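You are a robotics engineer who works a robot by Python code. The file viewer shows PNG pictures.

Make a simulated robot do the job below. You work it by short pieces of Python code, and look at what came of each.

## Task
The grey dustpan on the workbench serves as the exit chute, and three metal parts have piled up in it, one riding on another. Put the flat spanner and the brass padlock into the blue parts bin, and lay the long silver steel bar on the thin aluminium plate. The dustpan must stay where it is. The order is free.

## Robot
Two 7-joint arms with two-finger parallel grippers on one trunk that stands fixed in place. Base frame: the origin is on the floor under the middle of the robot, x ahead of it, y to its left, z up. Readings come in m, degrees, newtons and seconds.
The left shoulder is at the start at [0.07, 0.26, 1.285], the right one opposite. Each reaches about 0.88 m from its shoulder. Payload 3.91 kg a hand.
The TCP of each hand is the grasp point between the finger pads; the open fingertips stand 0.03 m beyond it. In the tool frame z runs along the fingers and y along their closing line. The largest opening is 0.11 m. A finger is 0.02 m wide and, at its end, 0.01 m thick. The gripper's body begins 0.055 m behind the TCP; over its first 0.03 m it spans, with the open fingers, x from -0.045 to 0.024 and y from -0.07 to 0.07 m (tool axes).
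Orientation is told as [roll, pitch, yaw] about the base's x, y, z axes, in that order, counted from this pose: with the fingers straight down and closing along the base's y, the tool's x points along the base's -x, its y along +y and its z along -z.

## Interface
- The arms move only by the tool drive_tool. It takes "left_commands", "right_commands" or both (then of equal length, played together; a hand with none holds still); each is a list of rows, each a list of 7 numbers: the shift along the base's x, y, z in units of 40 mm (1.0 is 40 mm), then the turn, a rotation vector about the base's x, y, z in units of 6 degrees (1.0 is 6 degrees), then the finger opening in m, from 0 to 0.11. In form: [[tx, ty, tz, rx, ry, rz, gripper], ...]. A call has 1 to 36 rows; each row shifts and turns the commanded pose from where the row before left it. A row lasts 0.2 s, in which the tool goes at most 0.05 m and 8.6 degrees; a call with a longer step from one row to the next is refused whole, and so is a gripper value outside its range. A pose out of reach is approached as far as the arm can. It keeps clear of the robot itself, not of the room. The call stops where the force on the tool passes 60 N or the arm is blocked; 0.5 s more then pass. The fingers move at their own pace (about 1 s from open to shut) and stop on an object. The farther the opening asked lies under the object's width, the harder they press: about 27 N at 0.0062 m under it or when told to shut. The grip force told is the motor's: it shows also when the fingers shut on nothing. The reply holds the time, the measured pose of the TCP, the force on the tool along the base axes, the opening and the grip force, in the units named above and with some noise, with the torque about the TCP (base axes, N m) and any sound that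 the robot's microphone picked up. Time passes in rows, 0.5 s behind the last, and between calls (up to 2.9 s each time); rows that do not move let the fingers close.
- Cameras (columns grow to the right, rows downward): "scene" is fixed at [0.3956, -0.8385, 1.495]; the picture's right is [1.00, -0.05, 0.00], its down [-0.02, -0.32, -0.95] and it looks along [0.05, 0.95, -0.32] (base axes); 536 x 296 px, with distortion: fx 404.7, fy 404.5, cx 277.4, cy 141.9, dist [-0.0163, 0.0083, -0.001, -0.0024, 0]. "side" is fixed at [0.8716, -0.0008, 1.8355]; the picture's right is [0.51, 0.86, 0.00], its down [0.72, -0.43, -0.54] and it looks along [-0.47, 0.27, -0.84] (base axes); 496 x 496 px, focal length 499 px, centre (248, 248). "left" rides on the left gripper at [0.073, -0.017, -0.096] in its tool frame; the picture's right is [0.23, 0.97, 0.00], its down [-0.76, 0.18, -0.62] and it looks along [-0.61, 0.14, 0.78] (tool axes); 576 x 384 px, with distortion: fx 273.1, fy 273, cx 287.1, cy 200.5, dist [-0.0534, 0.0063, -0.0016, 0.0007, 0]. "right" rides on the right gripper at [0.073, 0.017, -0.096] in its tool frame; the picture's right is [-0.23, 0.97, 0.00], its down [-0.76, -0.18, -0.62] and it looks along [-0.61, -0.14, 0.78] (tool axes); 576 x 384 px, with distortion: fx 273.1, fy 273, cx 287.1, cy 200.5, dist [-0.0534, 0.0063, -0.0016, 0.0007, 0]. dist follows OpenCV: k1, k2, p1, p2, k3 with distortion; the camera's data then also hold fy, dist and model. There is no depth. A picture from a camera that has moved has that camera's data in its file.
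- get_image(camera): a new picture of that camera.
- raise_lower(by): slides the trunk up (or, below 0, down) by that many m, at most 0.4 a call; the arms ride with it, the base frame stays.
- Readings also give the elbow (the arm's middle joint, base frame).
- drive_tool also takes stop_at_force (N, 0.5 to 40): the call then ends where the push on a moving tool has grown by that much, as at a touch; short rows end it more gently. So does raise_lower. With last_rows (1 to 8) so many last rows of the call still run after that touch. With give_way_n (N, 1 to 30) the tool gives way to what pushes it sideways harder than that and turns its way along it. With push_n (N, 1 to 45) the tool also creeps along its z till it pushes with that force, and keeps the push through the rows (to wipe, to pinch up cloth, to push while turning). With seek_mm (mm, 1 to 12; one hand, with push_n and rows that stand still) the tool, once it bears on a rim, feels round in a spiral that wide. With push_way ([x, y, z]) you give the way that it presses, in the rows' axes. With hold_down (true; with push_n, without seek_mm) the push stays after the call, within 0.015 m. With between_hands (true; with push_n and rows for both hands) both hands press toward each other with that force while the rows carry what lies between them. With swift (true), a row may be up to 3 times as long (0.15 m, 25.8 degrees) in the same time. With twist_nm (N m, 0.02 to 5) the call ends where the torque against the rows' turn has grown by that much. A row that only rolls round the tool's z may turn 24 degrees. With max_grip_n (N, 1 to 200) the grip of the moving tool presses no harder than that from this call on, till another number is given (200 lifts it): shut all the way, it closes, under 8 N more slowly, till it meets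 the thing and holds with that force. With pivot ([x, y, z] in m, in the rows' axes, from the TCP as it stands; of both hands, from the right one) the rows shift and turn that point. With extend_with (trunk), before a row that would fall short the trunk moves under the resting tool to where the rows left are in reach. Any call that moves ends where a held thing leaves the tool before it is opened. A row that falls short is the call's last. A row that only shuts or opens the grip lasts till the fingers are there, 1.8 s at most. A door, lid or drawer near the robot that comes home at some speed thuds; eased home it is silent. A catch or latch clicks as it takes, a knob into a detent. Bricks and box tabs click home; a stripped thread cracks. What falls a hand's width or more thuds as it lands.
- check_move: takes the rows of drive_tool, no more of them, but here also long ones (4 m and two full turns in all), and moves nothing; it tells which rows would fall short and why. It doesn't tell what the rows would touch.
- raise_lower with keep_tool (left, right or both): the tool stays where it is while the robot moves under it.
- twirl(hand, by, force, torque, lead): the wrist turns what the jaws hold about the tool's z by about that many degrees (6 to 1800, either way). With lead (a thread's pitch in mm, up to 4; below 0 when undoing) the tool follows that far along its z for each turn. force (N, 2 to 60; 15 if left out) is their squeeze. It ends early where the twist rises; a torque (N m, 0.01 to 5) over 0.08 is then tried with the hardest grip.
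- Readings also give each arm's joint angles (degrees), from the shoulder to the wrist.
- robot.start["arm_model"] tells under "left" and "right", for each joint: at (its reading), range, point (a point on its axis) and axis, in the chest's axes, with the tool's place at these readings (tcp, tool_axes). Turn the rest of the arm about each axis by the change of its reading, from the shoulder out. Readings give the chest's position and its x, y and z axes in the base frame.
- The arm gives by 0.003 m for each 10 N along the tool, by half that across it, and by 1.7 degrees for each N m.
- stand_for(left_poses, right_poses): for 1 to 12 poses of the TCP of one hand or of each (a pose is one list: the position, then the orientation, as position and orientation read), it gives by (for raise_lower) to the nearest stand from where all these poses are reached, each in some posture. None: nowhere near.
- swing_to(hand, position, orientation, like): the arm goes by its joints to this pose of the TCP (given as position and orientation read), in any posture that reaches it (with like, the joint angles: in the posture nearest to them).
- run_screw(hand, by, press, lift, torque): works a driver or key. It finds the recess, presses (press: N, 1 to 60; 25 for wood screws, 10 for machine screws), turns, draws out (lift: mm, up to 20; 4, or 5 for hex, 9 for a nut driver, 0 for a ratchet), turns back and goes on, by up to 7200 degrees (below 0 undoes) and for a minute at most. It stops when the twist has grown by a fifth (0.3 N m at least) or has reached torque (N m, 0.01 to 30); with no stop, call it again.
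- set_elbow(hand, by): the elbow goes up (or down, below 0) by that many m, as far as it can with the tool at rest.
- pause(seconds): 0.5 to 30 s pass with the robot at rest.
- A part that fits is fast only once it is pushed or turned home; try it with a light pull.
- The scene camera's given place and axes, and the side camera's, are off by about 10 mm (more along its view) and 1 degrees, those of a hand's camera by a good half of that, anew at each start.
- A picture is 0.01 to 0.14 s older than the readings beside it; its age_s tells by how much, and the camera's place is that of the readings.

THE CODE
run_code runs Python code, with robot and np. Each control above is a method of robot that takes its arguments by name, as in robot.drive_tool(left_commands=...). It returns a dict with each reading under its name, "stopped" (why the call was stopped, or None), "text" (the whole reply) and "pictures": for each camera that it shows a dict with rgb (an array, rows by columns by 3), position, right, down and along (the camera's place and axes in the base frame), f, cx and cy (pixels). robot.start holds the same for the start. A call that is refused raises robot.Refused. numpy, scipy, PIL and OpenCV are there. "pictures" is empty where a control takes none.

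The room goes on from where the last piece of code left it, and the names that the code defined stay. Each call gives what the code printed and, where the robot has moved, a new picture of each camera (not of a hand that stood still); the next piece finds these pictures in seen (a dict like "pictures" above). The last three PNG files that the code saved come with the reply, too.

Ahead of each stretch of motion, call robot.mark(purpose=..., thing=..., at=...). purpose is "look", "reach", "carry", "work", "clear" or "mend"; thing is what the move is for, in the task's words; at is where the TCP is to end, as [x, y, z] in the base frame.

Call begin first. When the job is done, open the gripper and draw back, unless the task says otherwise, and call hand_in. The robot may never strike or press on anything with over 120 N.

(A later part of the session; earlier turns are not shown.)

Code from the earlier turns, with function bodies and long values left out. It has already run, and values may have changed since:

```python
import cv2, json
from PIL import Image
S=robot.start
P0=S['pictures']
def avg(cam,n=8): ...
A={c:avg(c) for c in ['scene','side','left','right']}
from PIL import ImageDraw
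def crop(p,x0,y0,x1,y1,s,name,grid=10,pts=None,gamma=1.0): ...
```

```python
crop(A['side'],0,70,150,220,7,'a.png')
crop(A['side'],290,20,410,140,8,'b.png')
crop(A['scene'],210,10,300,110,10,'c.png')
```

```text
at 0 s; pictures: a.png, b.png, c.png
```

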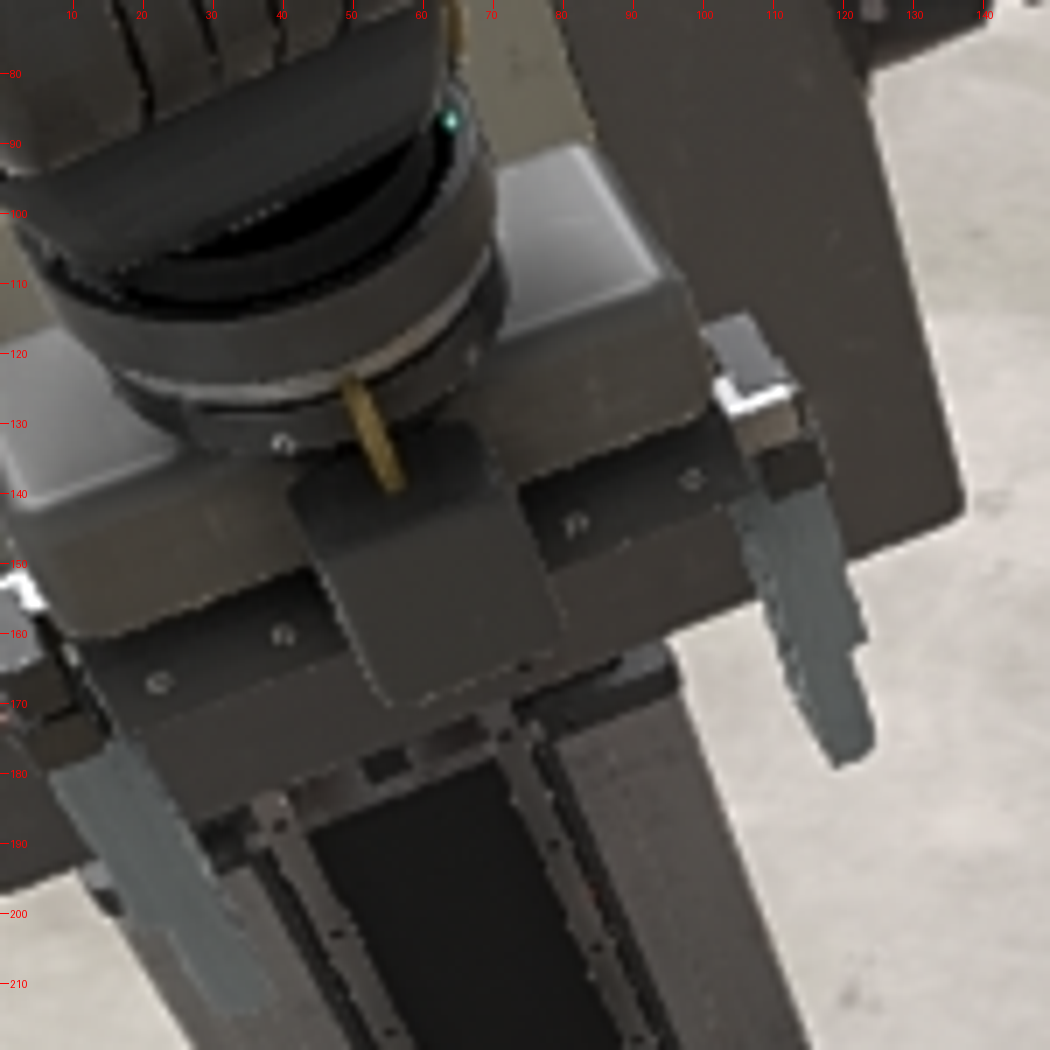

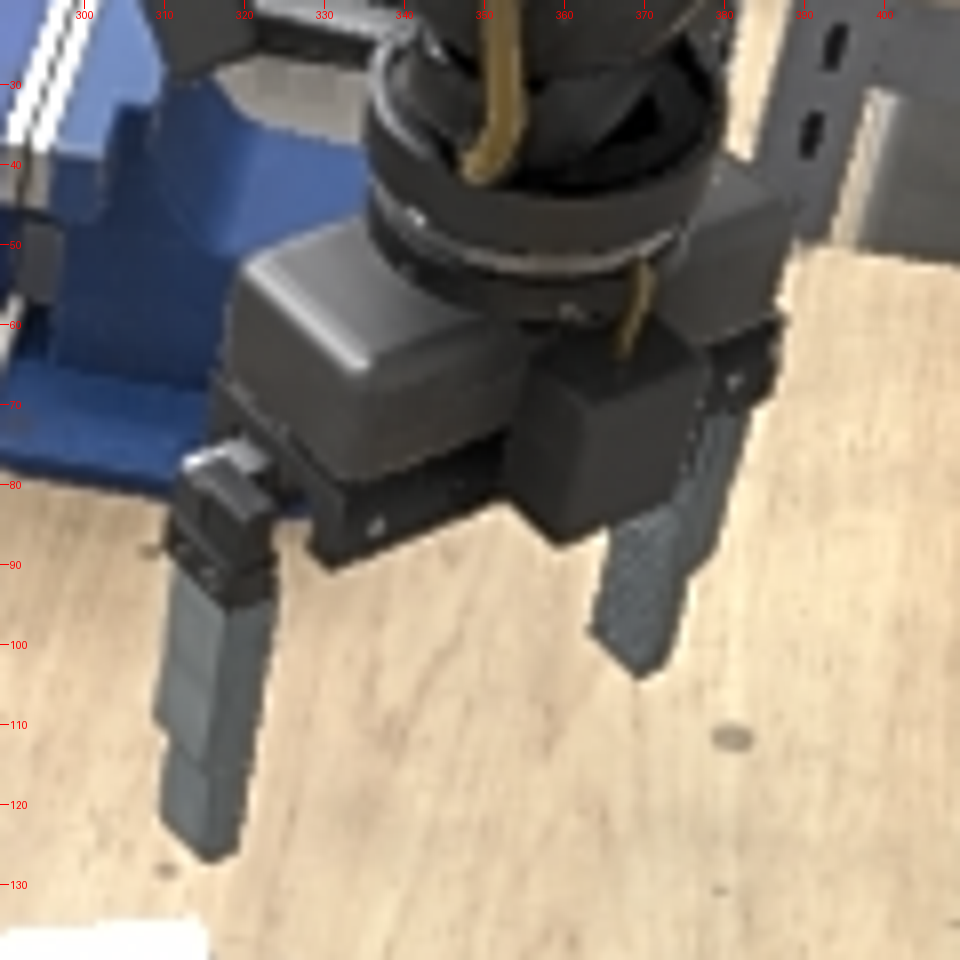

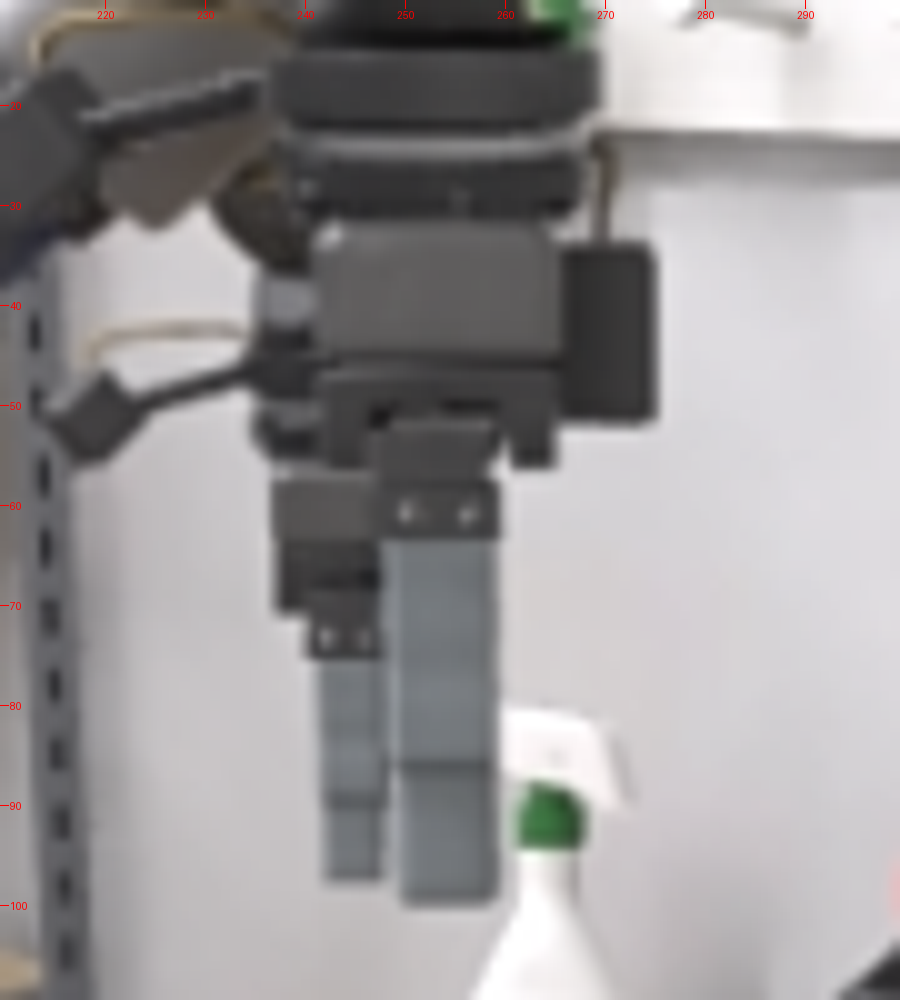

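```python
from scipy.spatial.transform import Rotation as Ro
from scipy.optimize import least_squares
np.set_printoptions(precision=4,suppress=True,linewidth=160)
R0=np.diag([-1.,1,-1])
def toolR(o): return Ro.from_euler('xyz',o,degrees=True).as_matrix()@R0
def toolO(R): return Ro.from_matrix(R@R0.T).as_euler('xyz',degrees=True)
def camR(p):
    M=np.array([p['right'],p['down'],p['along']]).T
    u,_,vt=np.linalg.svd(M); return u@vt
def campose(p,d):
    R=camR(p); return np.array(p['position'])+R@d[:3], R@Ro.from_rotvec(d[3:]).as_matrix()
def proj(p,X,d=np.zeros(6)):
    c,R=campose(p,d); Y=(np.atleast_2d(X)-c)@R
    x=Y[:,0]/Y[:,2]; y=Y[:,1]/Y[:,2]
    k=p.get('dist',np.zeros(5)); r2=x*x+y*y; g=1+k[0]*r2+k[1]*r2**2+k[4]*r2**3
    xd=x*g+2*k[2]*x*y+k[3]*(r2+2*x*x); yd=y*g+k[2]*(r2+2*y*y)+2*k[3]*x*y
    return np.c_[p['f']*xd+p['cx'],p.get('fy',p['f'])*yd+p['cy']]
def ray(p,uv,d=np.zeros(6)):
    K=np.array([[p['f'],0,p['cx']],[0,p.get('fy',p['f']),p['cy']],[0,0,1]])
    n=cv2.undistortPoints(np.array(uv,float).reshape(1,1,2),K,np.array(p.get('dist',np.zeros(5)))).ravel()
    c,R=campose(p,d); v=R@np.array([n[0],n[1],1]); return c,v/np.linalg.norm(v)
V={c:(A[c],c) for c in A}   # view -> (picture, camera)
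obs=[]
def add(view,x0,y0,s,sig=0.5,**k):
    for n,(X,Y) in k.items(): obs.append((view,n,np.array([X/s+x0-.5,Y/s+y0-.5]),sig))
add('side',170,310,5,lipL=(381,89),lipR=(210,694),bkL=(926,166),bkR=(828,839),k1=(258,177),k2=(181,815),k3=(1000,694),k4=(1119,310),barLp=(171,250),barLm=(133,377),barHp=(914,381),barHm=(893,528),ring=(120,294),hole=(1212,551))
add('side',230,120,5,p1=(125,100),p2=(425,74),p3=(528,445),p4=(196,483),k5=(123,911),k6=(264,935),k7=(199,533),k8=(722,454),k9=(1144,400),k11=(1219,299),k12=(1300,309),n1=(422,684),n2=(465,777))
add('side',230,120,5,1.0,b1=(157,612),b2=(354,381),b3=(857,651),b4=(677,925))
add('right',300,0,5,lipL=(492,450),lipR=(127,881),bkL=(880,765),bkR=(472,1116),k1=(336,501),k2=(81,940),k5=(611,315),k6=(723,396),k4=(906,830),barLp=(228,590),barLm=(160,690),barHm=(588,997),ring=(174,624),n1=(1110,148),n2=(1046,300))
add('right',300,0,5,1.0,b1=(948,185),b4=(1095,773))
add('left',0,0,5,lipL=(485,561),lipR=(135,876),k1=(305,543),k2=(92,921),k7=(1041,25),n1=(1121,520),n2=(1074,654),ring=(44,604),barLm=(58,675))
add('left',0,0,5,1.0,b1=(505,460),b2=(1105,318),b3=(1343,1104),b4=(912,1162))
add('left',230,0,4,p3=(338,256),k8=(486,428),k9=(811,681),k11=(982,664),k12=(1002,720))
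add('scene',150,120,7,p1=(125,432),p2=(287,322),p3=(692,382),p4=(562,505),k7=(610,521),k5=(943,645),k6=(1023,594))
add('scene',150,120,7,1.0,b1=(815,342),b2=(690,243),b3=(1102,168),b4=(1263,258))
add('scene',290,165,8,lipL=(80,432),lipR=(662,680),bkL=(408,136),bkR=(964,318),k1=(118,517),k2=(777,725),barLp=(194,530),barLm=(320,583),barHp=(620,125),barHm=(738,160),ring=(225,552),hole=(808,104))
def tri(os,D=None):
    M=np.zeros((3,3));b=np.zeros(3)
    for v,uv in os:
        p,cn=V[v]; c,d=ray(p,uv,np.zeros(6) if D is None else D[cn]); Q=np.eye(3)-np.outer(d,d); M+=Q;b+=Q@c
    return np.linalg.solve(M,b)
names=sorted({o[1] for o in obs})
for n in names:
    os=[(o[0],o[2]) for o in obs if o[1]==n]
    if len(os)>1: print(n,tri(os),len(os))
for h in ['left','right']:
    R=toolR(S[h+'_orientation']);t=np.array(S[h+'_position'])
    T=np.array([[x,y,0.03] for y in(-0.055,0.055) for x in (0.01,-0.01)])
    W=t+T@R.T
    for c in [h,'side','scene']: print(h,c,proj(A[c],W).round(1).tolist())
    print(R.T@(A[h]['position']-t))
crop(A['right'],130,150,240,280,8,'a.png')
crop(A['right'],370,110,480,240,8,'b.png')
r=robot.get_image(camera='right'); print(r.keys(), r['text'])
```

```text
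b1 [0.4217 0.2926 1.0253] 4
b2 [0.3642 0.4263 1.0235] 3
b3 [0.5742 0.5185 1.026 ] 3
b4 [0.6319 0.3852 1.0245] 4
barHm [0.7633 0.2483 0.9713] 3
barHp [0.7337 0.2893 0.9839] 2
barLm [0.5759 0.0636 0.9246] 4
barLp [0.5403 0.0973 0.9252] 3
bkL [0.664  0.3544 0.9488] 3
bkR [0.8339 0.1879 0.9458] 3
hole [0.8288 0.3479 0.9647] 2
k1 [0.5214 0.1451 0.901 ] 4
k11 [0.4603 0.8898 0.8974] 2
k12 [0.4855 0.9187 0.8988] 2
k2 [0.7121 0.0098 0.9006] 4
k4 [0.7385 0.4055 0.8937] 2
k5 [0.4741 0.2484 0.903 ] 3
k6 [0.5129 0.2928 0.903 ] 3
k7 [0.3248 0.3808 0.9003] 3
k8 [0.4116 0.619  0.8935] 2
k9 [0.4888 0.8139 0.8965] 2
lipL [0.5145 0.2059 0.901 ] 4
lipR [0.6828 0.037  0.9005] 4
n1 [0.4505 0.4168 0.9063] 3
n2 [0.4987 0.4055 0.9072] 3
p1 [0.0787 0.4864 0.9068] 2
p2 [0.1389 0.6319 0.9054] 2
p3 [0.3623 0.5395 0.9035] 3
p4 [0.3041 0.3893 0.9068] 2
ring [0.5463 0.0734 0.93  ] 4
left left [[181.5, 119.4], [181.7, 154.5], [387.9, 163.0], [372.9, 191.6]]
left side [[312.2, 116.5], [318.7, 123.3], [361.3, 95.2], [368.1, 101.5]]
left scene [[240.8, 98.2], [247.1, 98.1], [241.8, 91.3], [247.6, 91.2]]
[ 0.0719 -0.0158 -0.0988]
right right [[183.8, 168.3], [199.2, 196.7], [392.4, 124.2], [392.4, 159.3]]
right side [[32.0, 201.2], [36.8, 211.7], [110.1, 169.2], [115.7, 178.7]]
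right scene [[246.6, 100.2], [256.5, 100.0], [247.5, 89.4], [256.3, 89.3]]
[ 0.0731  0.0172 -0.0956]
dict_keys(['stopped', 'text', 'taken', 'pictures']) taken
at 0 s; pictures: a.png, b.png
```

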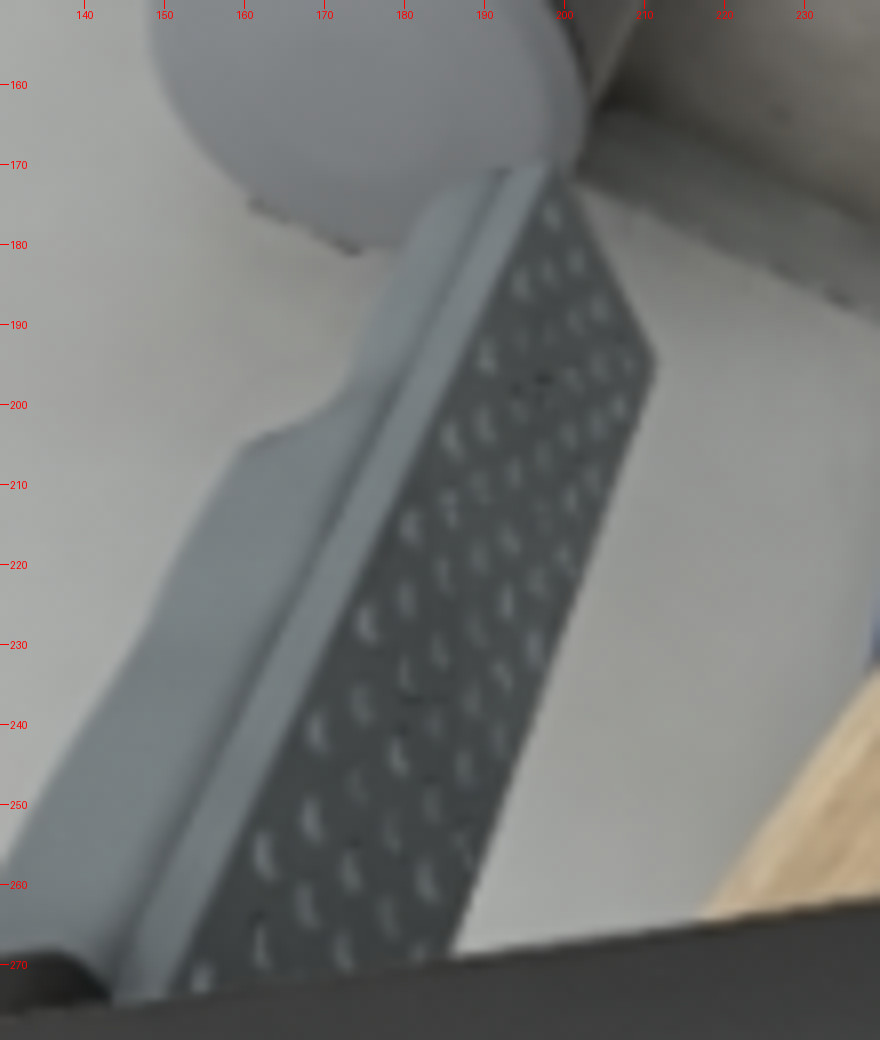

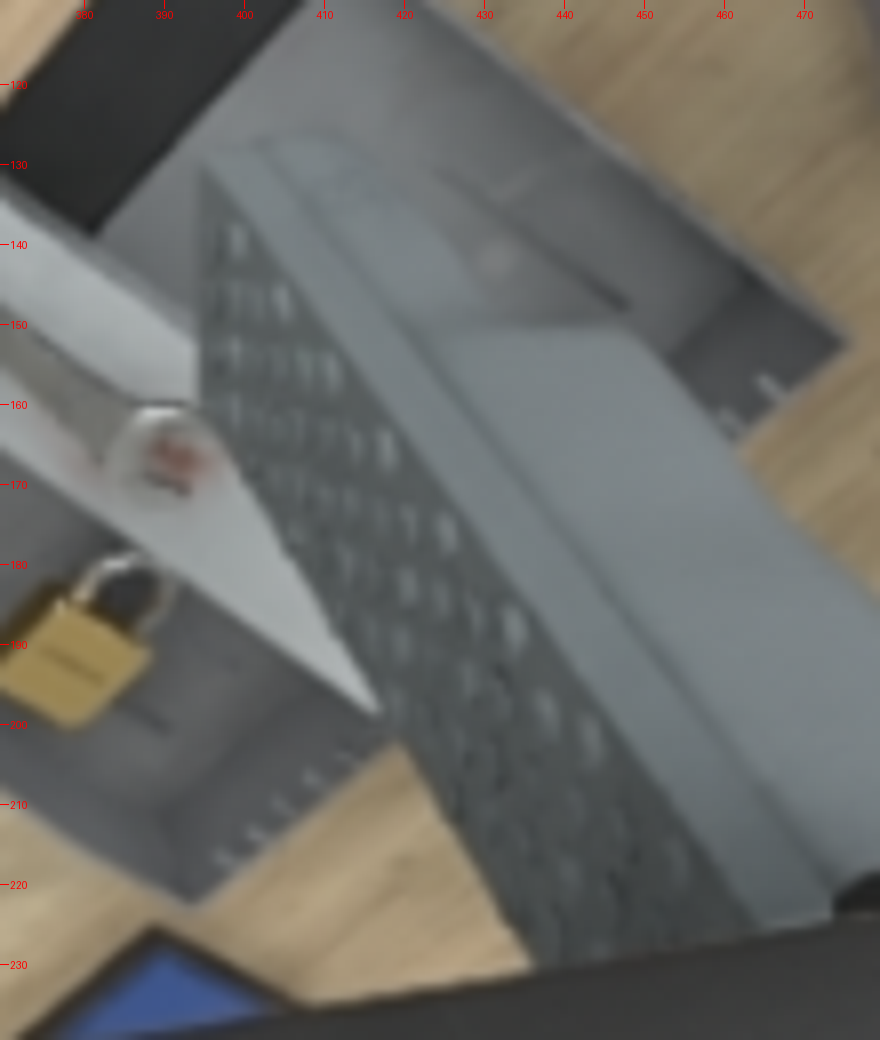

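```python
TP={h:(np.array(S[h+'_position']),toolR(S[h+'_orientation']),0.11) for h in ['left','right']}
fobs=[]  # view, toolpose key, sx, sy, uv, sig, extra y
def addf(view,tp,sx,sy,x0,y0,s,X,Y,sig=0.7,ey=0): fobs.append((view,tp,sx,sy,np.array([X/s+x0-.5,Y/s+y0-.5]),sig,ey))
addf('right','right',1,-1,130,150,8,553,165); addf('right','right',-1,-1,130,150,8,660,360)
addf('right','right',1,1,370,110,8,200,155); addf('right','right',-1,1,370,110,8,196,398)
addf('left','left',1,-1,0,0,5,898,624); addf('left','left',-1,-1,0,0,5,900,792)
addf('left','left',1,1,230,0,4,637,686); addf('left','left',-1,1,230,0,4,577,790)
addf('side','left',1,1,290,20,8,588,632,1); addf('side','left',-1,1,290,20,8,640,682,1)
addf('side','left',-1,-1,290,20,8,240,852,1)
addf('side','right',-1,1,0,70,7,836,770,1)
addf('scene','right',1,-1,210,10,10,400,905,1,0.008); addf('scene','right',-1,-1,210,10,10,497,905,1,0.008)
addf('scene','left',1,-1,210,10,10,324,882,1,0.008); addf('scene','left',-1,-1,210,10,10,383,882,1,0.008)
cams=['scene','side','left','right']
def BA(verbose=True):
    global D,PT,ZT,FA
    names=[n for n in sorted({o[1] for o in obs}) if sum(o[1]==n for o in obs)>1]
    X0=np.array([tri([(o[0],o[2]) for o in obs if o[1]==n]) for n in names])
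    def un(x): return {c:x[6*i:6*i+6] for i,c in enumerate(cams)},x[24],x[25:28],dict(zip(names,x[28:].reshape(-1,3)))
    def res(x,lab=False):
        D,zt,fa,PT=un(x); r=[];L=[]
        for v,n,uv,sg in obs:
            if n in PT:
                p,cn=V[v]; e=(proj(p,PT[n],D[cn])[0]-uv); r+=list(e/sg); L.append((v,n,e))
        for v,tp,sx,sy,uv,sg,ey in fobs:
            t,R,w=TP[tp]; p,cn=V[v]
            e=proj(p,t+R@np.array([sx*fa[0],sy*(w/2+fa[1]+ey),fa[2]]),D[cn])[0]-uv; r+=list(e/sg); L.append((v,(tp,sx,sy),e))
        if lab: return L
        for c in cams:
            k=1 if c in('scene','side') else 0.55
            r+=list(D[c][:3]/(k*np.array([.007,.007,.012])))+list(D[c][3:]/(k*np.radians(0.8)))
        r+=list((fa-[0.0095,0,0.03])/[0.001,0.0005,0.001])
        for n in PT:
            if n[0]=='k': r.append((PT[n][2]-zt)/0.0003)
        return np.array(r)
    s=least_squares(res,np.r_[np.zeros(24),0.9,0.0095,0,0.03,X0.ravel()],loss='soft_l1',f_scale=1.5,x_scale=0.01)
    D,ZT,FA,PT=un(s.x)
    print('cost',s.cost,'zt',ZT,'fa',FA)
    for c in cams: print(c,D[c][:3],np.degrees(D[c][3:]))
    if verbose:
        for n in PT: print(n,PT[n])
    for v,n,e in res(s.x,True):
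        if np.linalg.norm(e)>1.0: print('  res',v,n,e)
BA()
```

```text
cost 65.5732465308574 zt 0.8984180358767612 fa [0.0095 0.0006 0.03  ]
scene [-0.0072  0.001  -0.0043] [-0.1609  0.1758  0.2537]
side [-0.0067  0.0013 -0.0013] [ 0.3199  0.2845 -0.1889]
left [ 0.0005 -0.0025  0.0011] [ 0.2289 -0.0095 -0.4054]
right [-0.0048  0.0007 -0.0114] [-0.162  -0.029  -0.0145]
b1 [0.4186 0.2934 1.0236]
b2 [0.3602 0.4264 1.0219]
b3 [0.5707 0.5197 1.0227]
b4 [0.6293 0.3867 1.0229]
barHm [0.7648 0.2605 0.9579]
barHp [0.7303 0.2921 0.9768]
barLm [0.5735 0.0622 0.9226]
barLp [0.5367 0.0964 0.9218]
bkL [0.6618 0.3561 0.9463]
bkR [0.8328 0.187  0.944 ]
hole [0.8266 0.3519 0.9564]
k1 [0.5186 0.1443 0.8984]
k11 [0.4548 0.8901 0.8984]
k12 [0.4799 0.9205 0.8984]
k2 [0.7106 0.008  0.8984]
k4 [0.7356 0.4054 0.8985]
k5 [0.4701 0.2499 0.8984]
k6 [0.5094 0.2949 0.8984]
k7 [0.3208 0.3805 0.8984]
k8 [0.407  0.6174 0.8984]
k9 [0.4832 0.8136 0.8984]
lipL [0.5114 0.2057 0.8986]
lipR [0.681  0.0354 0.8982]
n1 [0.4461 0.4172 0.91  ]
n2 [0.4945 0.4061 0.9103]
p1 [0.0709 0.4905 0.9035]
p2 [0.1314 0.6378 0.9014]
p3 [0.3585 0.5397 0.9018]
p4 [0.2975 0.3929 0.9016]
ring [0.5437 0.0719 0.9276]
  res right barHm [10.6063  1.8493]
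  res right b1 [0.7546 0.851 ]
  res left b1 [-0.0298 -1.045 ]
  res scene barHm [-1.5221  5.1152]
at 0 s; pictures: none, as the robot has not moved
```

```python
obs=[o for o in obs if not(o[0]=='right' and o[1]=='barHm')]
BA()
def unit(v): return np.array(v)/np.linalg.norm(v)
Lo=(PT['barLp']+PT['barLm'])/2; Hi=(PT['barHp']+PT['barHm'])/2
bu=unit(Hi-Lo); bv=unit(np.cross([0,0,1],bu)); bn=np.cross(bu,bv)
print('len',np.linalg.norm(Hi-Lo),'w',np.linalg.norm(PT['barLp']-PT['barLm']),np.linalg.norm(PT['barHp']-PT['barHm']),'yaw',np.degrees(np.arctan2(bu[1],bu[0])),'slope',np.degrees(np.arcsin(bu[2])),Lo,Hi)
def rect(view,o,u,v,ur,vr,ppm=4000,gamma=1,tick=0.01):
    p,cn=V[view]
    U,W=np.meshgrid(np.arange(ur[0],ur[1],1/ppm),np.arange(vr[1],vr[0],-1/ppm))
    X=o+U.reshape(-1,1)*u+W.reshape(-1,1)*v
    m=proj(p,X,D[cn]).reshape(U.shape+(2,)).astype(np.float32)
    a=cv2.remap(np.asarray(p['rgb']).astype(np.float32),m[...,0],m[...,1],cv2.INTER_CUBIC)
    im=Image.fromarray((255*(np.clip(a,0,255)/255)**gamma).astype(np.uint8)); d=ImageDraw.Draw(im)
    for k in range(int(np.ceil(ur[0]/tick)),int(ur[1]/tick)+1):
        x=(k*tick-ur[0])*ppm; d.line([(x,0),(x,8)],fill=(255,0,0)); d.text((x-6,9),str(int(round(k*tick*1000))),fill=(255,0,0))
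    for k in range(int(np.ceil(vr[0]/tick)),int(vr[1]/tick)+1):
        y=(vr[1]-k*tick)*ppm; d.line([(0,y),(8,y)],fill=(255,0,0)); d.text((10,y-5),str(int(round(k*tick*1000))),fill=(255,0,0))
    return np.array(im)
Image.fromarray(np.vstack([rect(v,Lo+0.003*bn,bu,bv,(-0.04,0.29),(-0.04,0.04),gamma=(3 if v=='side' else 1)) for v in ['side','right','left','scene']])).save('a.png')
ex,ey,ez=np.eye(3)
Image.fromarray(rect('side',np.array([0,0,ZT]),ex,ey,(0,0.95),(-0.05,0.85),ppm=1400,tick=0.05)).save('b.png')
```

```text
cost 14.846342027028937 zt 0.8978487490690749 fa [0.0094 0.0004 0.03  ]
scene [-0.008   0.0016 -0.007 ] [-0.1333  0.2181  0.1648]
side [-0.006   0.0004 -0.0023] [ 0.2476  0.2469 -0.2236]
left [ 0.0004 -0.0025  0.0014] [ 0.2335  0.0024 -0.4283]
right [-0.0047  0.0006 -0.0111] [-0.1666 -0.0601 -0.0153]
b1 [0.4189 0.2933 1.0232]
b2 [0.3603 0.4264 1.0217]
b3 [0.5709 0.5199 1.0225]
b4 [0.6297 0.3867 1.0225]
barHm [0.7676 0.2555 0.9774]
barHp [0.731  0.2921 0.977 ]
barLm [0.574 0.062 0.922]
barLp [0.5372 0.0962 0.9212]
bkL [0.6623 0.3562 0.9459]
bkR [0.8336 0.187  0.9436]
hole [0.8274 0.3519 0.9568]
k1 [0.519  0.1441 0.8978]
k11 [0.4548 0.8903 0.8978]
k12 [0.48   0.9208 0.8978]
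k2 [0.7113 0.0077 0.8978]
k4 [0.7362 0.4055 0.8979]
k5 [0.4704 0.2498 0.8979]
k6 [0.5098 0.2948 0.8979]
k7 [0.321  0.3804 0.8978]
k8 [0.4072 0.6175 0.8979]
k9 [0.4833 0.8139 0.8978]
lipL [0.5118 0.2056 0.8981]
lipR [0.6817 0.0352 0.8976]
n1 [0.4464 0.4171 0.9094]
n2 [0.4948 0.4061 0.9097]
p1 [0.0708 0.4902 0.9027]
p2 [0.1315 0.6375 0.9009]
p3 [0.3586 0.5397 0.9014]
p4 [0.2977 0.3927 0.9011]
ring [0.5442 0.0717 0.9271]
  res right b1 [0.8176 0.8415]
  res left b1 [-0.0482 -1.0675]
len 0.2802644536469332 w 0.05029290411432612 0.051739224779127645 yaw 45.14523567763419 slope 11.43400293498275 [0.5556 0.0791 0.9216] [0.7493 0.2738 0.9772]
at 0 s; pictures: a.png, b.png
```

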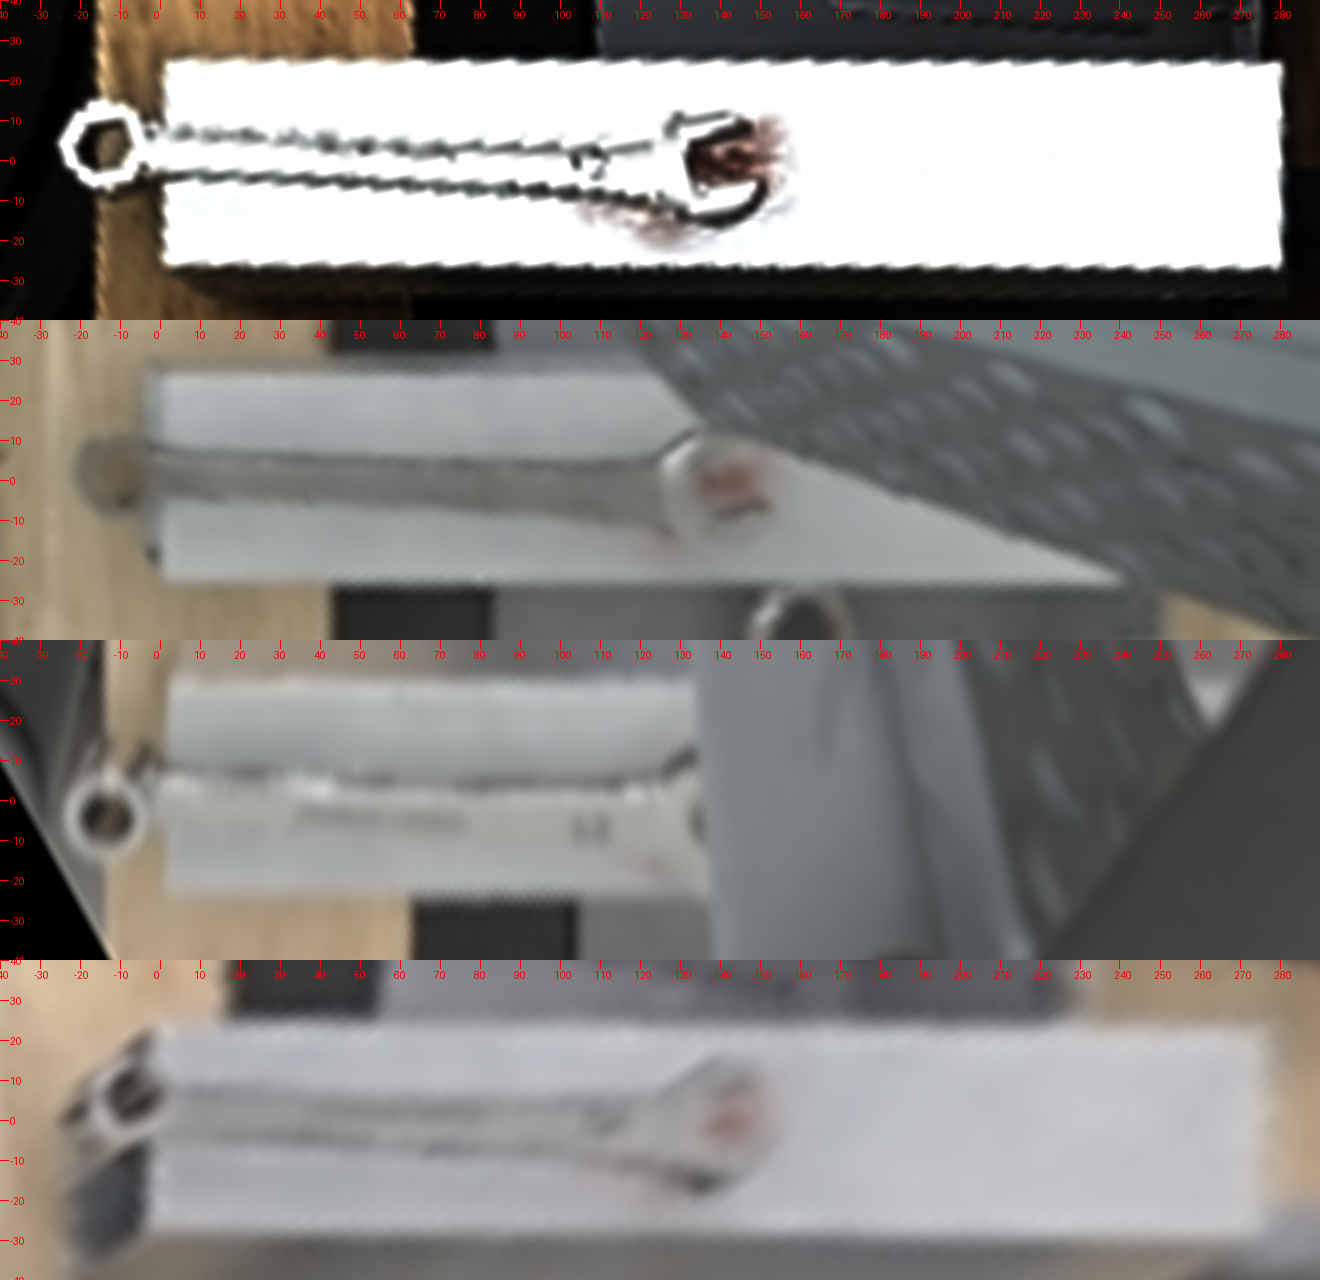

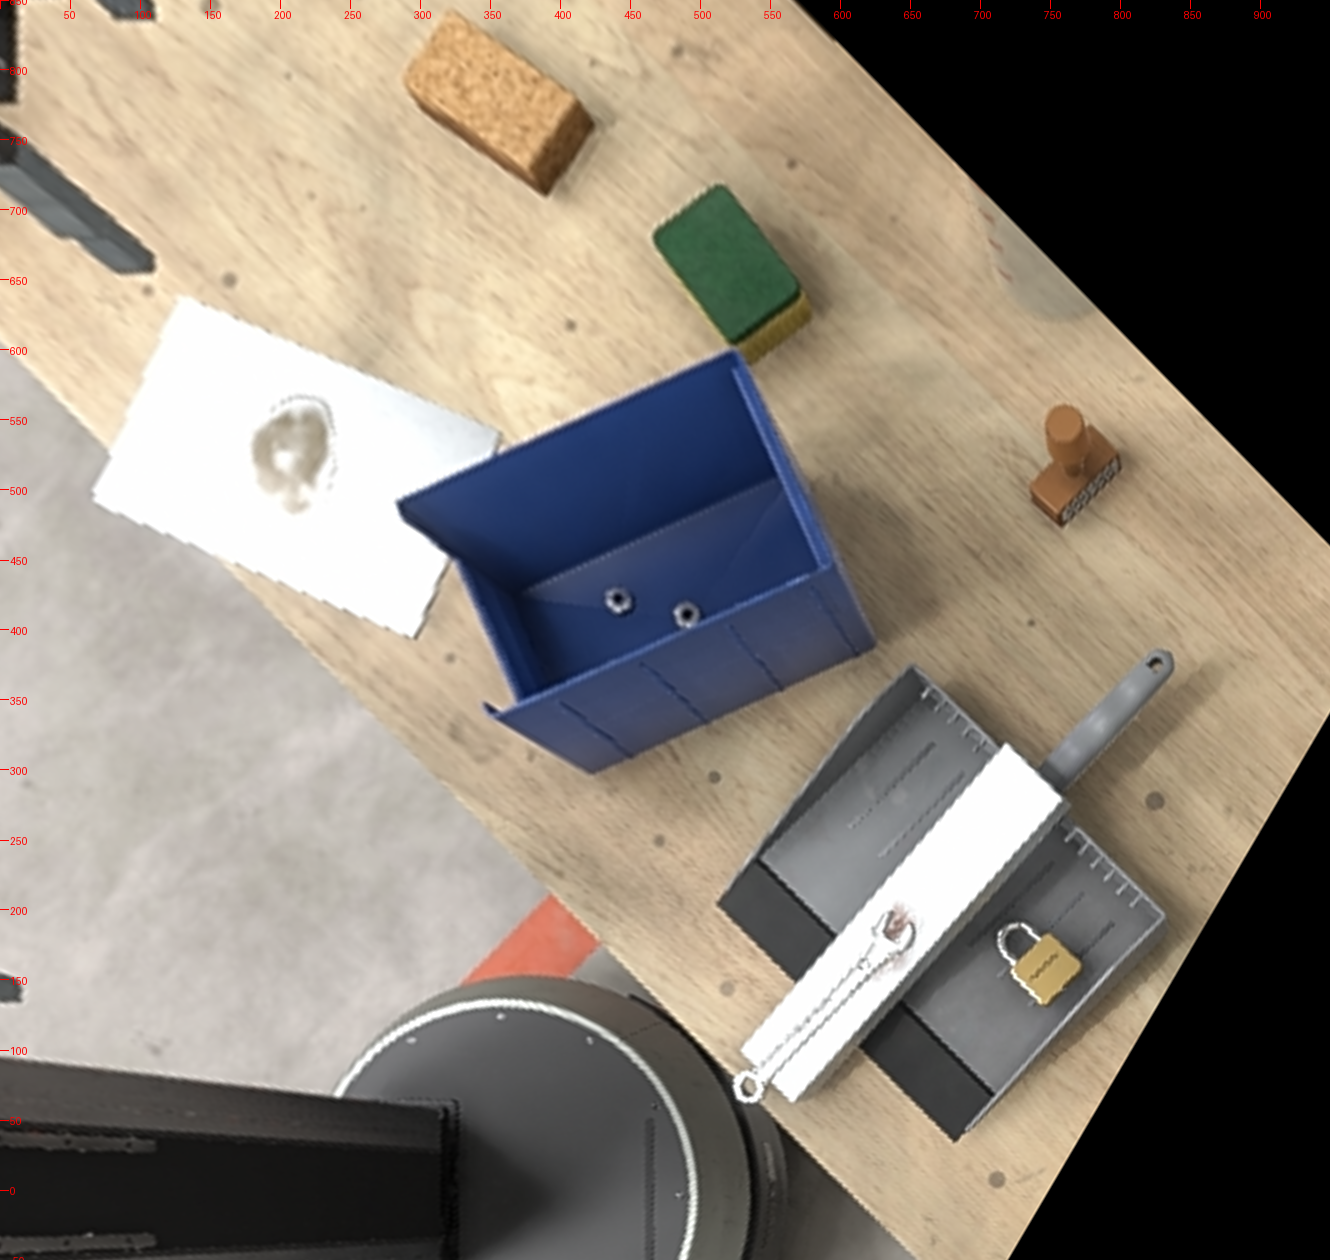

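```python
hu=unit([bu[0],bu[1],0])
o=np.array([0.75,0.155,ZT+0.019])
Image.fromarray(np.hstack([rect(v,o,hu,bv,(-0.04,0.04),(-0.06,0.07),ppm=5500) for v in ['side','right','scene']])).save('a.png')
def frame(yaw,z):
    z=unit(z); y=np.array([-np.sin(np.radians(yaw)),np.cos(np.radians(yaw)),0]); y=unit(y-(y@z)*z); return np.c_[np.cross(y,z),y,z]
Rs=frame(43.7,-bn)
ps=Lo+0.07*bu-0.001*bv+0.031*bn
pb=Lo+0.14*bu+0.008*bn
print(ps,toolO(Rs),pb)
poses={'sp':list(ps)+list(toolO(Rs)),'pad':[0.75,0.155,0.934,0,0,-45],'bin':[0.495,0.407,0.94,0,0,24],'bar':list(pb)+list(toolO(frame(45.1,-bn))),'plate':[0.215,0.515,0.935,0,0,-23],'padup':[0.72,0.18,1.07,0,0,-45]}
for k,v in poses.items():
    v=[float(x) for x in v]
    print(k,robot.stand_for(left_poses=[v])['text'],'|',robot.stand_for(right_poses=[v])['text'])
print(robot.stand_for(left_poses=[[float(x) for x in v] for v in poses.values()]))
```

```text
[0.6004 0.1227 0.9659] [  0.2865 -11.4305  43.7   ] [0.6513 0.1752 0.9572]
sp by: -0.2 | by: -0.1
pad by: None | by: None
bin by: 0.0 | by: None
bar by: 0.0 | by: None
plate by: 0.0 | by: None
padup by: 0.0 | by: None
{'stopped': None, 'text': 'by: None', 'by': None, 'pictures': {}}
at 0 s; pictures: scene, side, a.png
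```

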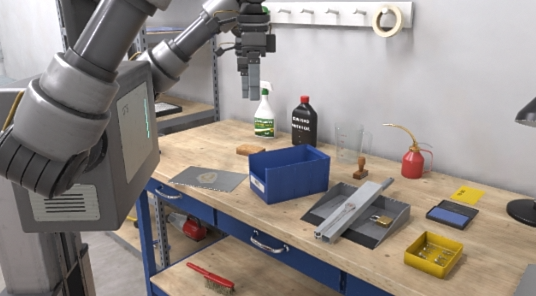

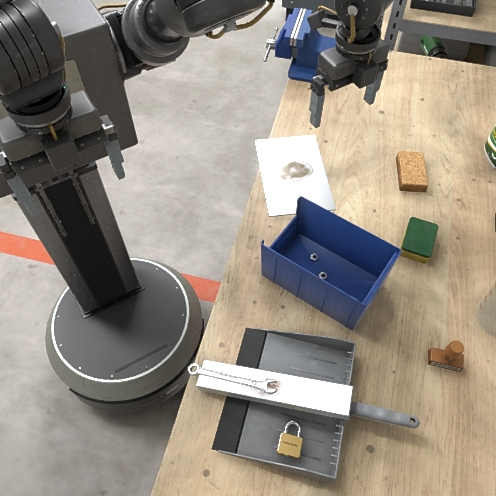

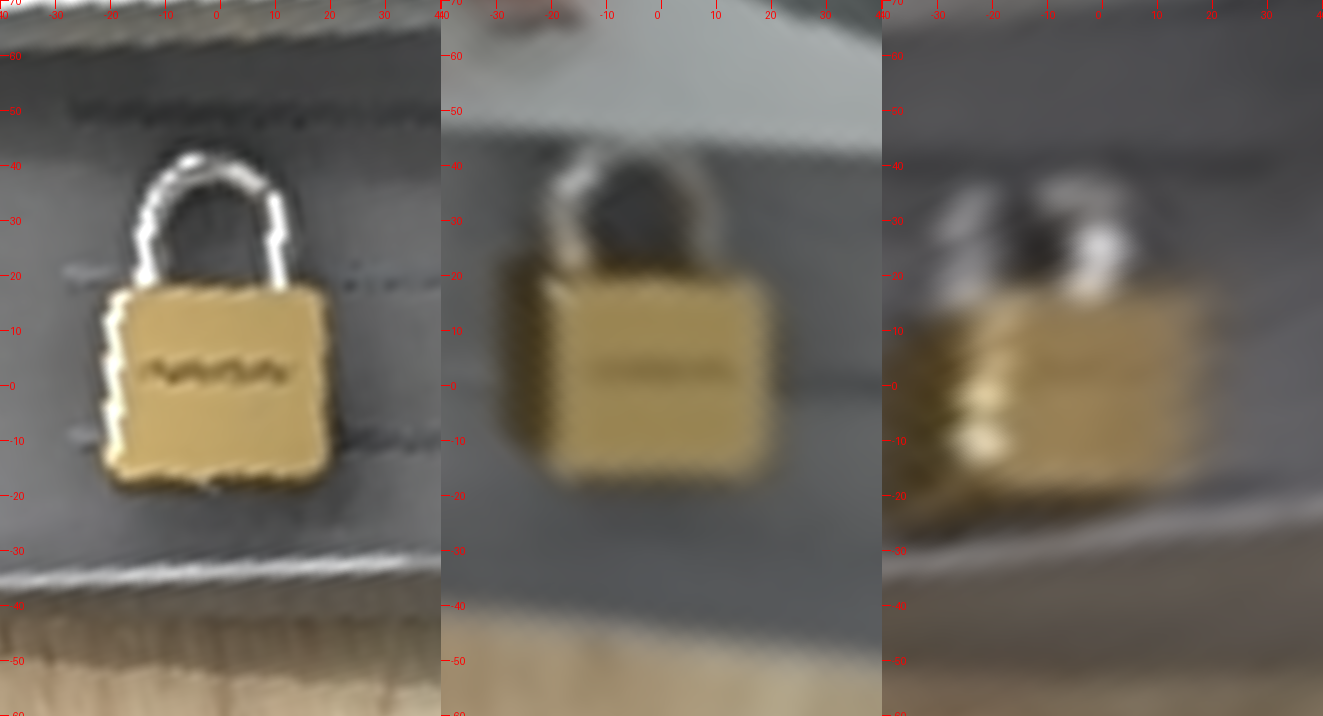

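```python
AM=S['arm_model']
def fk(h,q):
    m=AM[h]; R=np.eye(3); t=np.zeros(3); pts=[]
    for i in range(7):
        a=np.array(m['axis'][i]); p=np.array(m['point'][i]); pts.append(R@p+t)
        Ri=Ro.from_rotvec(unit(a)*np.radians(q[i]-m['at'][i])).as_matrix()
        t=R@(p-Ri@p)+t; R=R@Ri
    return R@np.array(m['tcp'])+t, R@np.array(m['tool_axes']).T, np.array(pts)
def ik(h,p,R,q0,cz,w=0.002):
    lo,hi=np.array(AM[h]['range']).T; c=np.array([0,0,cz])
    def r(q):
        t,Q,_=fk(h,q); return np.r_[(t+c-p)*1000,np.degrees(Ro.from_matrix(Q@R.T).as_rotvec())*3,w*(q-q0)]
    s=least_squares(r,np.clip(q0,lo+3.1,hi-3.1),bounds=(lo+3,hi-3),max_nfev=80)
    return s.x,np.linalg.norm(s.fun[:6]),fk(h,s.x)[2][3]+c
q0=np.array(S['left_joint angles'])
for e in (2,10,20,30,45,60):
    q=q0.copy();q[3]=e;pts=fk('left',q)[2];print(e,np.linalg.norm(pts[5]-pts[1]))
pad=np.array([0.749,0.155,ZT+0.003])
def padpose(lean):
    z=-ez*np.cos(np.radians(lean))-bv*np.sin(np.radians(lean)); R=frame(-45,z)
    return pad+np.array([0,0,0.008])-0.025*z,R
for cz in (1.285,1.235,1.185,1.135,1.085):
    print('cz',cz)
    print(' sp',*ik('left',ps,Rs,q0,cz))
    for l in (8,12,16,20,25):
        print(' pad',l,*ik('left',*padpose(l),q0,cz))
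for l in (8,12,16,20,25):
    p,R=padpose(l); print(l,robot.stand_for(left_poses=[[float(x) for x in list(p)+list(toolO(R))]])['by'])
```

```text
2 0.6372079995783654
10 0.6392962521055331
20 0.637752706496886
30 0.6316083323124541
45 0.6138950529004621
60 0.5863175042386629
cz 1.285
 sp [100.5929 -20.     144.     122.1613  81.     -54.673  169.    ] 185.1107146439841 [0.4301 0.1476 1.327 ]
 pad 8 [ 93.9441 -15.7569 144.      46.7336  40.9207  22.9359 169.    ] 42.11240214940195 [0.4398 0.1747 1.2855]
 pad 12 [ 94.2757 -15.1197 144.      48.6182  42.3925  18.4545 169.    ] 37.10563821516963 [0.4407 0.1788 1.2877]
 pad 16 [ 94.4305 -14.4628 144.      50.2485  43.7528  14.12   169.    ] 32.01826642800319 [0.4416 0.1831 1.2888]
 pad 20 [ 94.4214 -13.7909 144.      51.6441  45.0237   9.902  169.    ] 26.880006965499977 [0.4425 0.1874 1.2888]
 pad 25 [ 94.1955 -12.9396 144.      53.0864  46.5065   4.7469 169.    ] 20.432135424794687 [0.4435 0.1929 1.2874]
cz 1.235
 sp [107.3967 -20.     144.     126.9325  81.     -50.6717 169.    ] 184.7757873250235 [0.4226 0.1476 1.3194]
 pad 8 [ 99.9069 -16.6966 144.      51.2186  43.9429  23.9261 169.    ] 41.773096700146475 [0.4363 0.1687 1.2737]
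 pad 12 [100.2246 -16.0386 144.      53.0355  45.335   19.625  169.    ] 36.59237792203797 [0.4371 0.1729 1.2759]
 pad 16 [100.3847 -15.3716 144.      54.6427  46.629   15.4523 169.    ] 31.30931291416589 [0.438  0.1772 1.2771]
 pad 20 [100.398  -14.6999 144.      56.0557  47.8445  11.3807 169.    ] 25.951661523918638 [0.4389 0.1815 1.2774]
 pad 25 [100.2231 -13.8642 144.      57.5756  49.2691   6.3892 169.    ] 19.191858681704552 [0.4401 0.1869 1.2765]
cz 1.185
 sp [114.0701 -20.     144.     131.1175  81.     -47.2639 169.    ] 186.50090371027744 [0.4104 0.1476 1.3098]
 pad 8 [105.5198 -17.3742 144.      54.5919  46.6187  25.3516 169.    ] 43.00273694268043 [0.4297 0.1643 1.2591]
 pad 12 [105.8402 -16.6942 144.      56.3665  47.9516  21.2013 169.    ] 37.70124549899765 [0.4304 0.1687 1.2614]
 pad 16 [106.0142 -16.0082 144.      57.9543  49.2021  17.1733 169.    ] 32.280894698353904 [0.4312 0.1731 1.2628]
 pad 20 [106.0548 -15.3265 144.      59.3807  50.3796  13.2349 169.    ] 26.76745653161537 [0.4321 0.1775 1.2633]
 pad 25 [105.9298 -14.4872 144.      60.9531  51.7675   8.402  169.    ] 19.7832920503697 [0.4334 0.1829 1.2629]
cz 1.135
 sp [120.547  -20.     144.     134.5923  81.     -44.4061 169.    ] 190.33921440198978 [0.3941 0.1476 1.2975]
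 pad 8 [110.8194 -17.8152 144.      56.9981  48.9829  27.0807 169.    ] 45.76942375760059 [0.4207 0.1615 1.2417]
 pad 12 [111.1509 -17.1063 144.      58.7396  50.2795  23.0562 169.    ] 40.39918597711103 [0.4212 0.166  1.2442]
 pad 16 [111.3463 -16.3978 144.      60.3197  51.4992  19.1456 169.    ] 34.896072871097886 [0.4218 0.1706 1.2458]
 pad 20 [111.4154 -15.6951 144.      61.7525  52.6559  15.3243 169.    ] 29.284064554899164 [0.4227 0.1751 1.2466]
 pad 25 [111.3373 -14.8357 144.      63.3585  54.0257  10.6355 169.    ] 22.151476565340545 [0.424  0.1806 1.2466]
cz 1.085
 sp [126.7833 -20.     144.     137.27    81.     -42.013  169.    ] 196.35289546707264 [0.3746 0.1476 1.2817]
 pad 8 [115.8207 -18.0488 144.      58.5471  51.0413  29.0036 169.    ] 50.06570888999753 [0.4097 0.16   1.2218]
 pad 12 [116.1714 -17.3095 144.      60.271   52.3156  25.0723 169.    ] 44.67577414275736 [0.41   0.1647 1.2244]
 pad 16 [116.3917 -16.5727 144.      61.8476  53.5192  21.2535 169.    ] 39.14027797354635 [0.4105 0.1694 1.2262]
 pad 20 [116.4912 -15.844  144.      63.2894  54.6655  17.5243 169.    ] 33.48165368806789 [0.4112 0.1741 1.2273]
 pad 25 [116.4578 -14.9542 144.      64.921   56.0301  12.9546 169.    ] 26.26834201372823 [0.4125 0.1799 1.2277]
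8 None
12 -0.1
16 -0.1
20 -0.1
25 -0.1
at 0 s; pictures: scene, side
```

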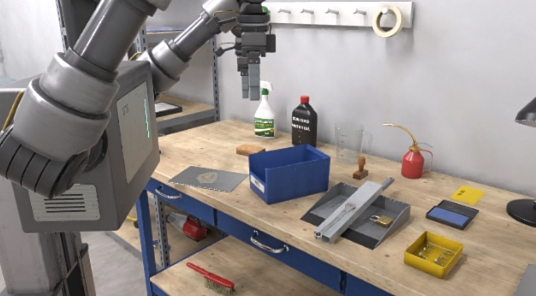

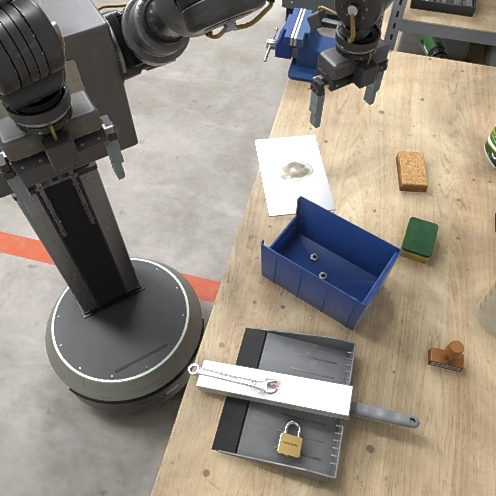

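```python
rng=np.random.default_rng(0)
FL=np.diag([-1.,-1,1])
def sols(h,p,R,cz,n=8):
    lo,hi=np.array(AM[h]['range']).T; out=[]
    for i in range(n):
        q=np.array(AM[h]['at'])+ (rng.normal(size=7)*[25,15,25,20,30,20,0] if i>1 else 0); q[6]=[150,-150,0][i%3]
        q,e,el=ik(h,p,R,q,cz); out.append((e,q,el))
    return out
PS={'sp':(ps,Rs),'pad15':padpose(15),'pad22':padpose(22),'bin':(np.array([0.495,0.407,0.94]),frame(24,-ez)),'binup':(np.array([0.495,0.407,1.09]),frame(24,-ez)),'bar':(pb,frame(45.1,-bn)),'plate':(np.array([0.215,0.515,0.935]),frame(-23,-ez))}
for h,keys in (('left',PS.keys()),('right',['sp'])):
  for k in keys:
    p,R=PS[k]
    for f in (0,1):
        for cz in (1.285,1.185):
            o=sorted(sols(h,p,R@FL if f else R,cz,6),key=lambda x:round(x[0],1))[0]
            print(h,k,f,cz,round(o[0],1),o[1].round(0),o[2].round(2))
```

```text
left sp 0 1.285 56.5 [ 87. -20. 123.  20.  81.  43. -46.] [0.43 0.15 1.25]
left sp 0 1.185 61.1 [103. -20. 140.  35.  81.  54. -55.] [0.43 0.15 1.24]
left sp 1 1.285 56.5 [ 87. -20. 123.  20.  81.  43. 134.] [0.43 0.15 1.25]
left sp 1 1.185 61.1 [103. -20. 140.  35.  81.  54. 125.] [0.43 0.15 1.24]
left pad15 0 1.285 2.6 [  84.   -6.  144.   17.   54.   33. -167.] [0.44 0.24 1.22]
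left pad15 0 1.185 0.0 [  98.   -9.  144.   31.   59.   34. -168.] [0.45 0.22 1.21]
left pad15 1 1.285 2.6 [ 84.  -6. 144.  17.  54.  33.  13.] [0.44 0.24 1.22]
left pad15 1 1.185 0.0 [ 98.  -9. 144.  31.  59.  34.  12.] [0.45 0.22 1.21]
left pad22 0 1.285 0.0 [  87.  -11.  131.   32.   57.   11. -168.] [0.44 0.21 1.25]
left pad22 0 1.185 0.0 [  99.  -14.  129.   42.   65.   11. -167.] [0.44 0.19 1.22]
left pad22 1 1.285 0.0 [ 90. -10. 141.  37.  51.  16.   4.] [0.45 0.21 1.26]
left pad22 1 1.185 0.0 [103. -12. 143.  48.  55.  20.   2.] [0.44 0.2  1.24]
left bin 0 1.285 0.0 [  95.  -13.  115.  100.   66.    1. -151.] [0.44 0.2  1.3 ]
left bin 0 1.185 0.0 [ 106.  -15.  110.  105.   70.   11. -155.] [0.43 0.19 1.28]
left bin 1 1.285 0.0 [ 89. -15. 105.  98.  75.  -3.  32.] [0.44 0.19 1.27]
left bin 1 1.185 0.0 [102. -16. 104. 104.  77.   9.  26.] [0.44 0.18 1.26]
left binup 0 1.285 0.0 [ 111.  -16.  108.  105.   73.   16. -155.] [0.42 0.19 1.41]
left binup 0 1.185 0.0 [ 123.  -15.  106.  102.   77.   29. -152.] [0.39 0.19 1.38]
left binup 1 1.285 0.0 [110. -16. 105. 105.  76.  16.  25.] [0.42 0.18 1.4 ]
left binup 1 1.185 0.0 [120. -16. 102. 102.  81.  28.  29.] [0.4  0.19 1.37]
left bar 0 1.285 30.7 [100. -20. 144.  58.  45.  34. -93.] [0.43 0.15 1.32]
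left bar 0 1.185 32.2 [111. -20. 144.  61.  53.  41. -90.] [0.42 0.15 1.29]
left bar 1 1.285 30.6 [100. -20. 144.  58.  45.  34.  87.] [0.43 0.15 1.32]
left bar 1 1.185 32.2 [111. -20. 144.  61.  53.  41.  90.] [0.42 0.15 1.29]
left plate 0 1.285 0.0 [ 92.  21. 114. 134.  70. -16.  95.] [0.41 0.42 1.28]
left plate 0 1.185 0.0 [120.  21. 106. 141.  52.  -2.  90.] [0.37 0.42 1.35]
left plate 1 1.285 0.0 [ 91.  21. 114. 134.  71. -16. -85.] [0.41 0.42 1.28]
left plate 1 1.185 0.0 [120.  21. 107. 141.  51.  -2. -90.] [0.37 0.42 1.35]
right sp 0 1.285 3.8 [  87.  -20. -102.   40.  -69.    3.  108.] [ 0.41 -0.1   1.26]
right sp 0 1.185 1.6 [ 102.  -20. -109.   47.  -69.   19.  118.] [ 0.41 -0.1   1.25]
right sp 1 1.285 3.8 [  87.  -20. -102.   40.  -69.    3.  -72.] [ 0.41 -0.1   1.26]
right sp 1 1.185 1.6 [ 102.  -20. -109.   47.  -69.   19.  -62.] [ 0.41 -0.1   1.25]
at 0 s; pictures: none, as the robot has not moved
```

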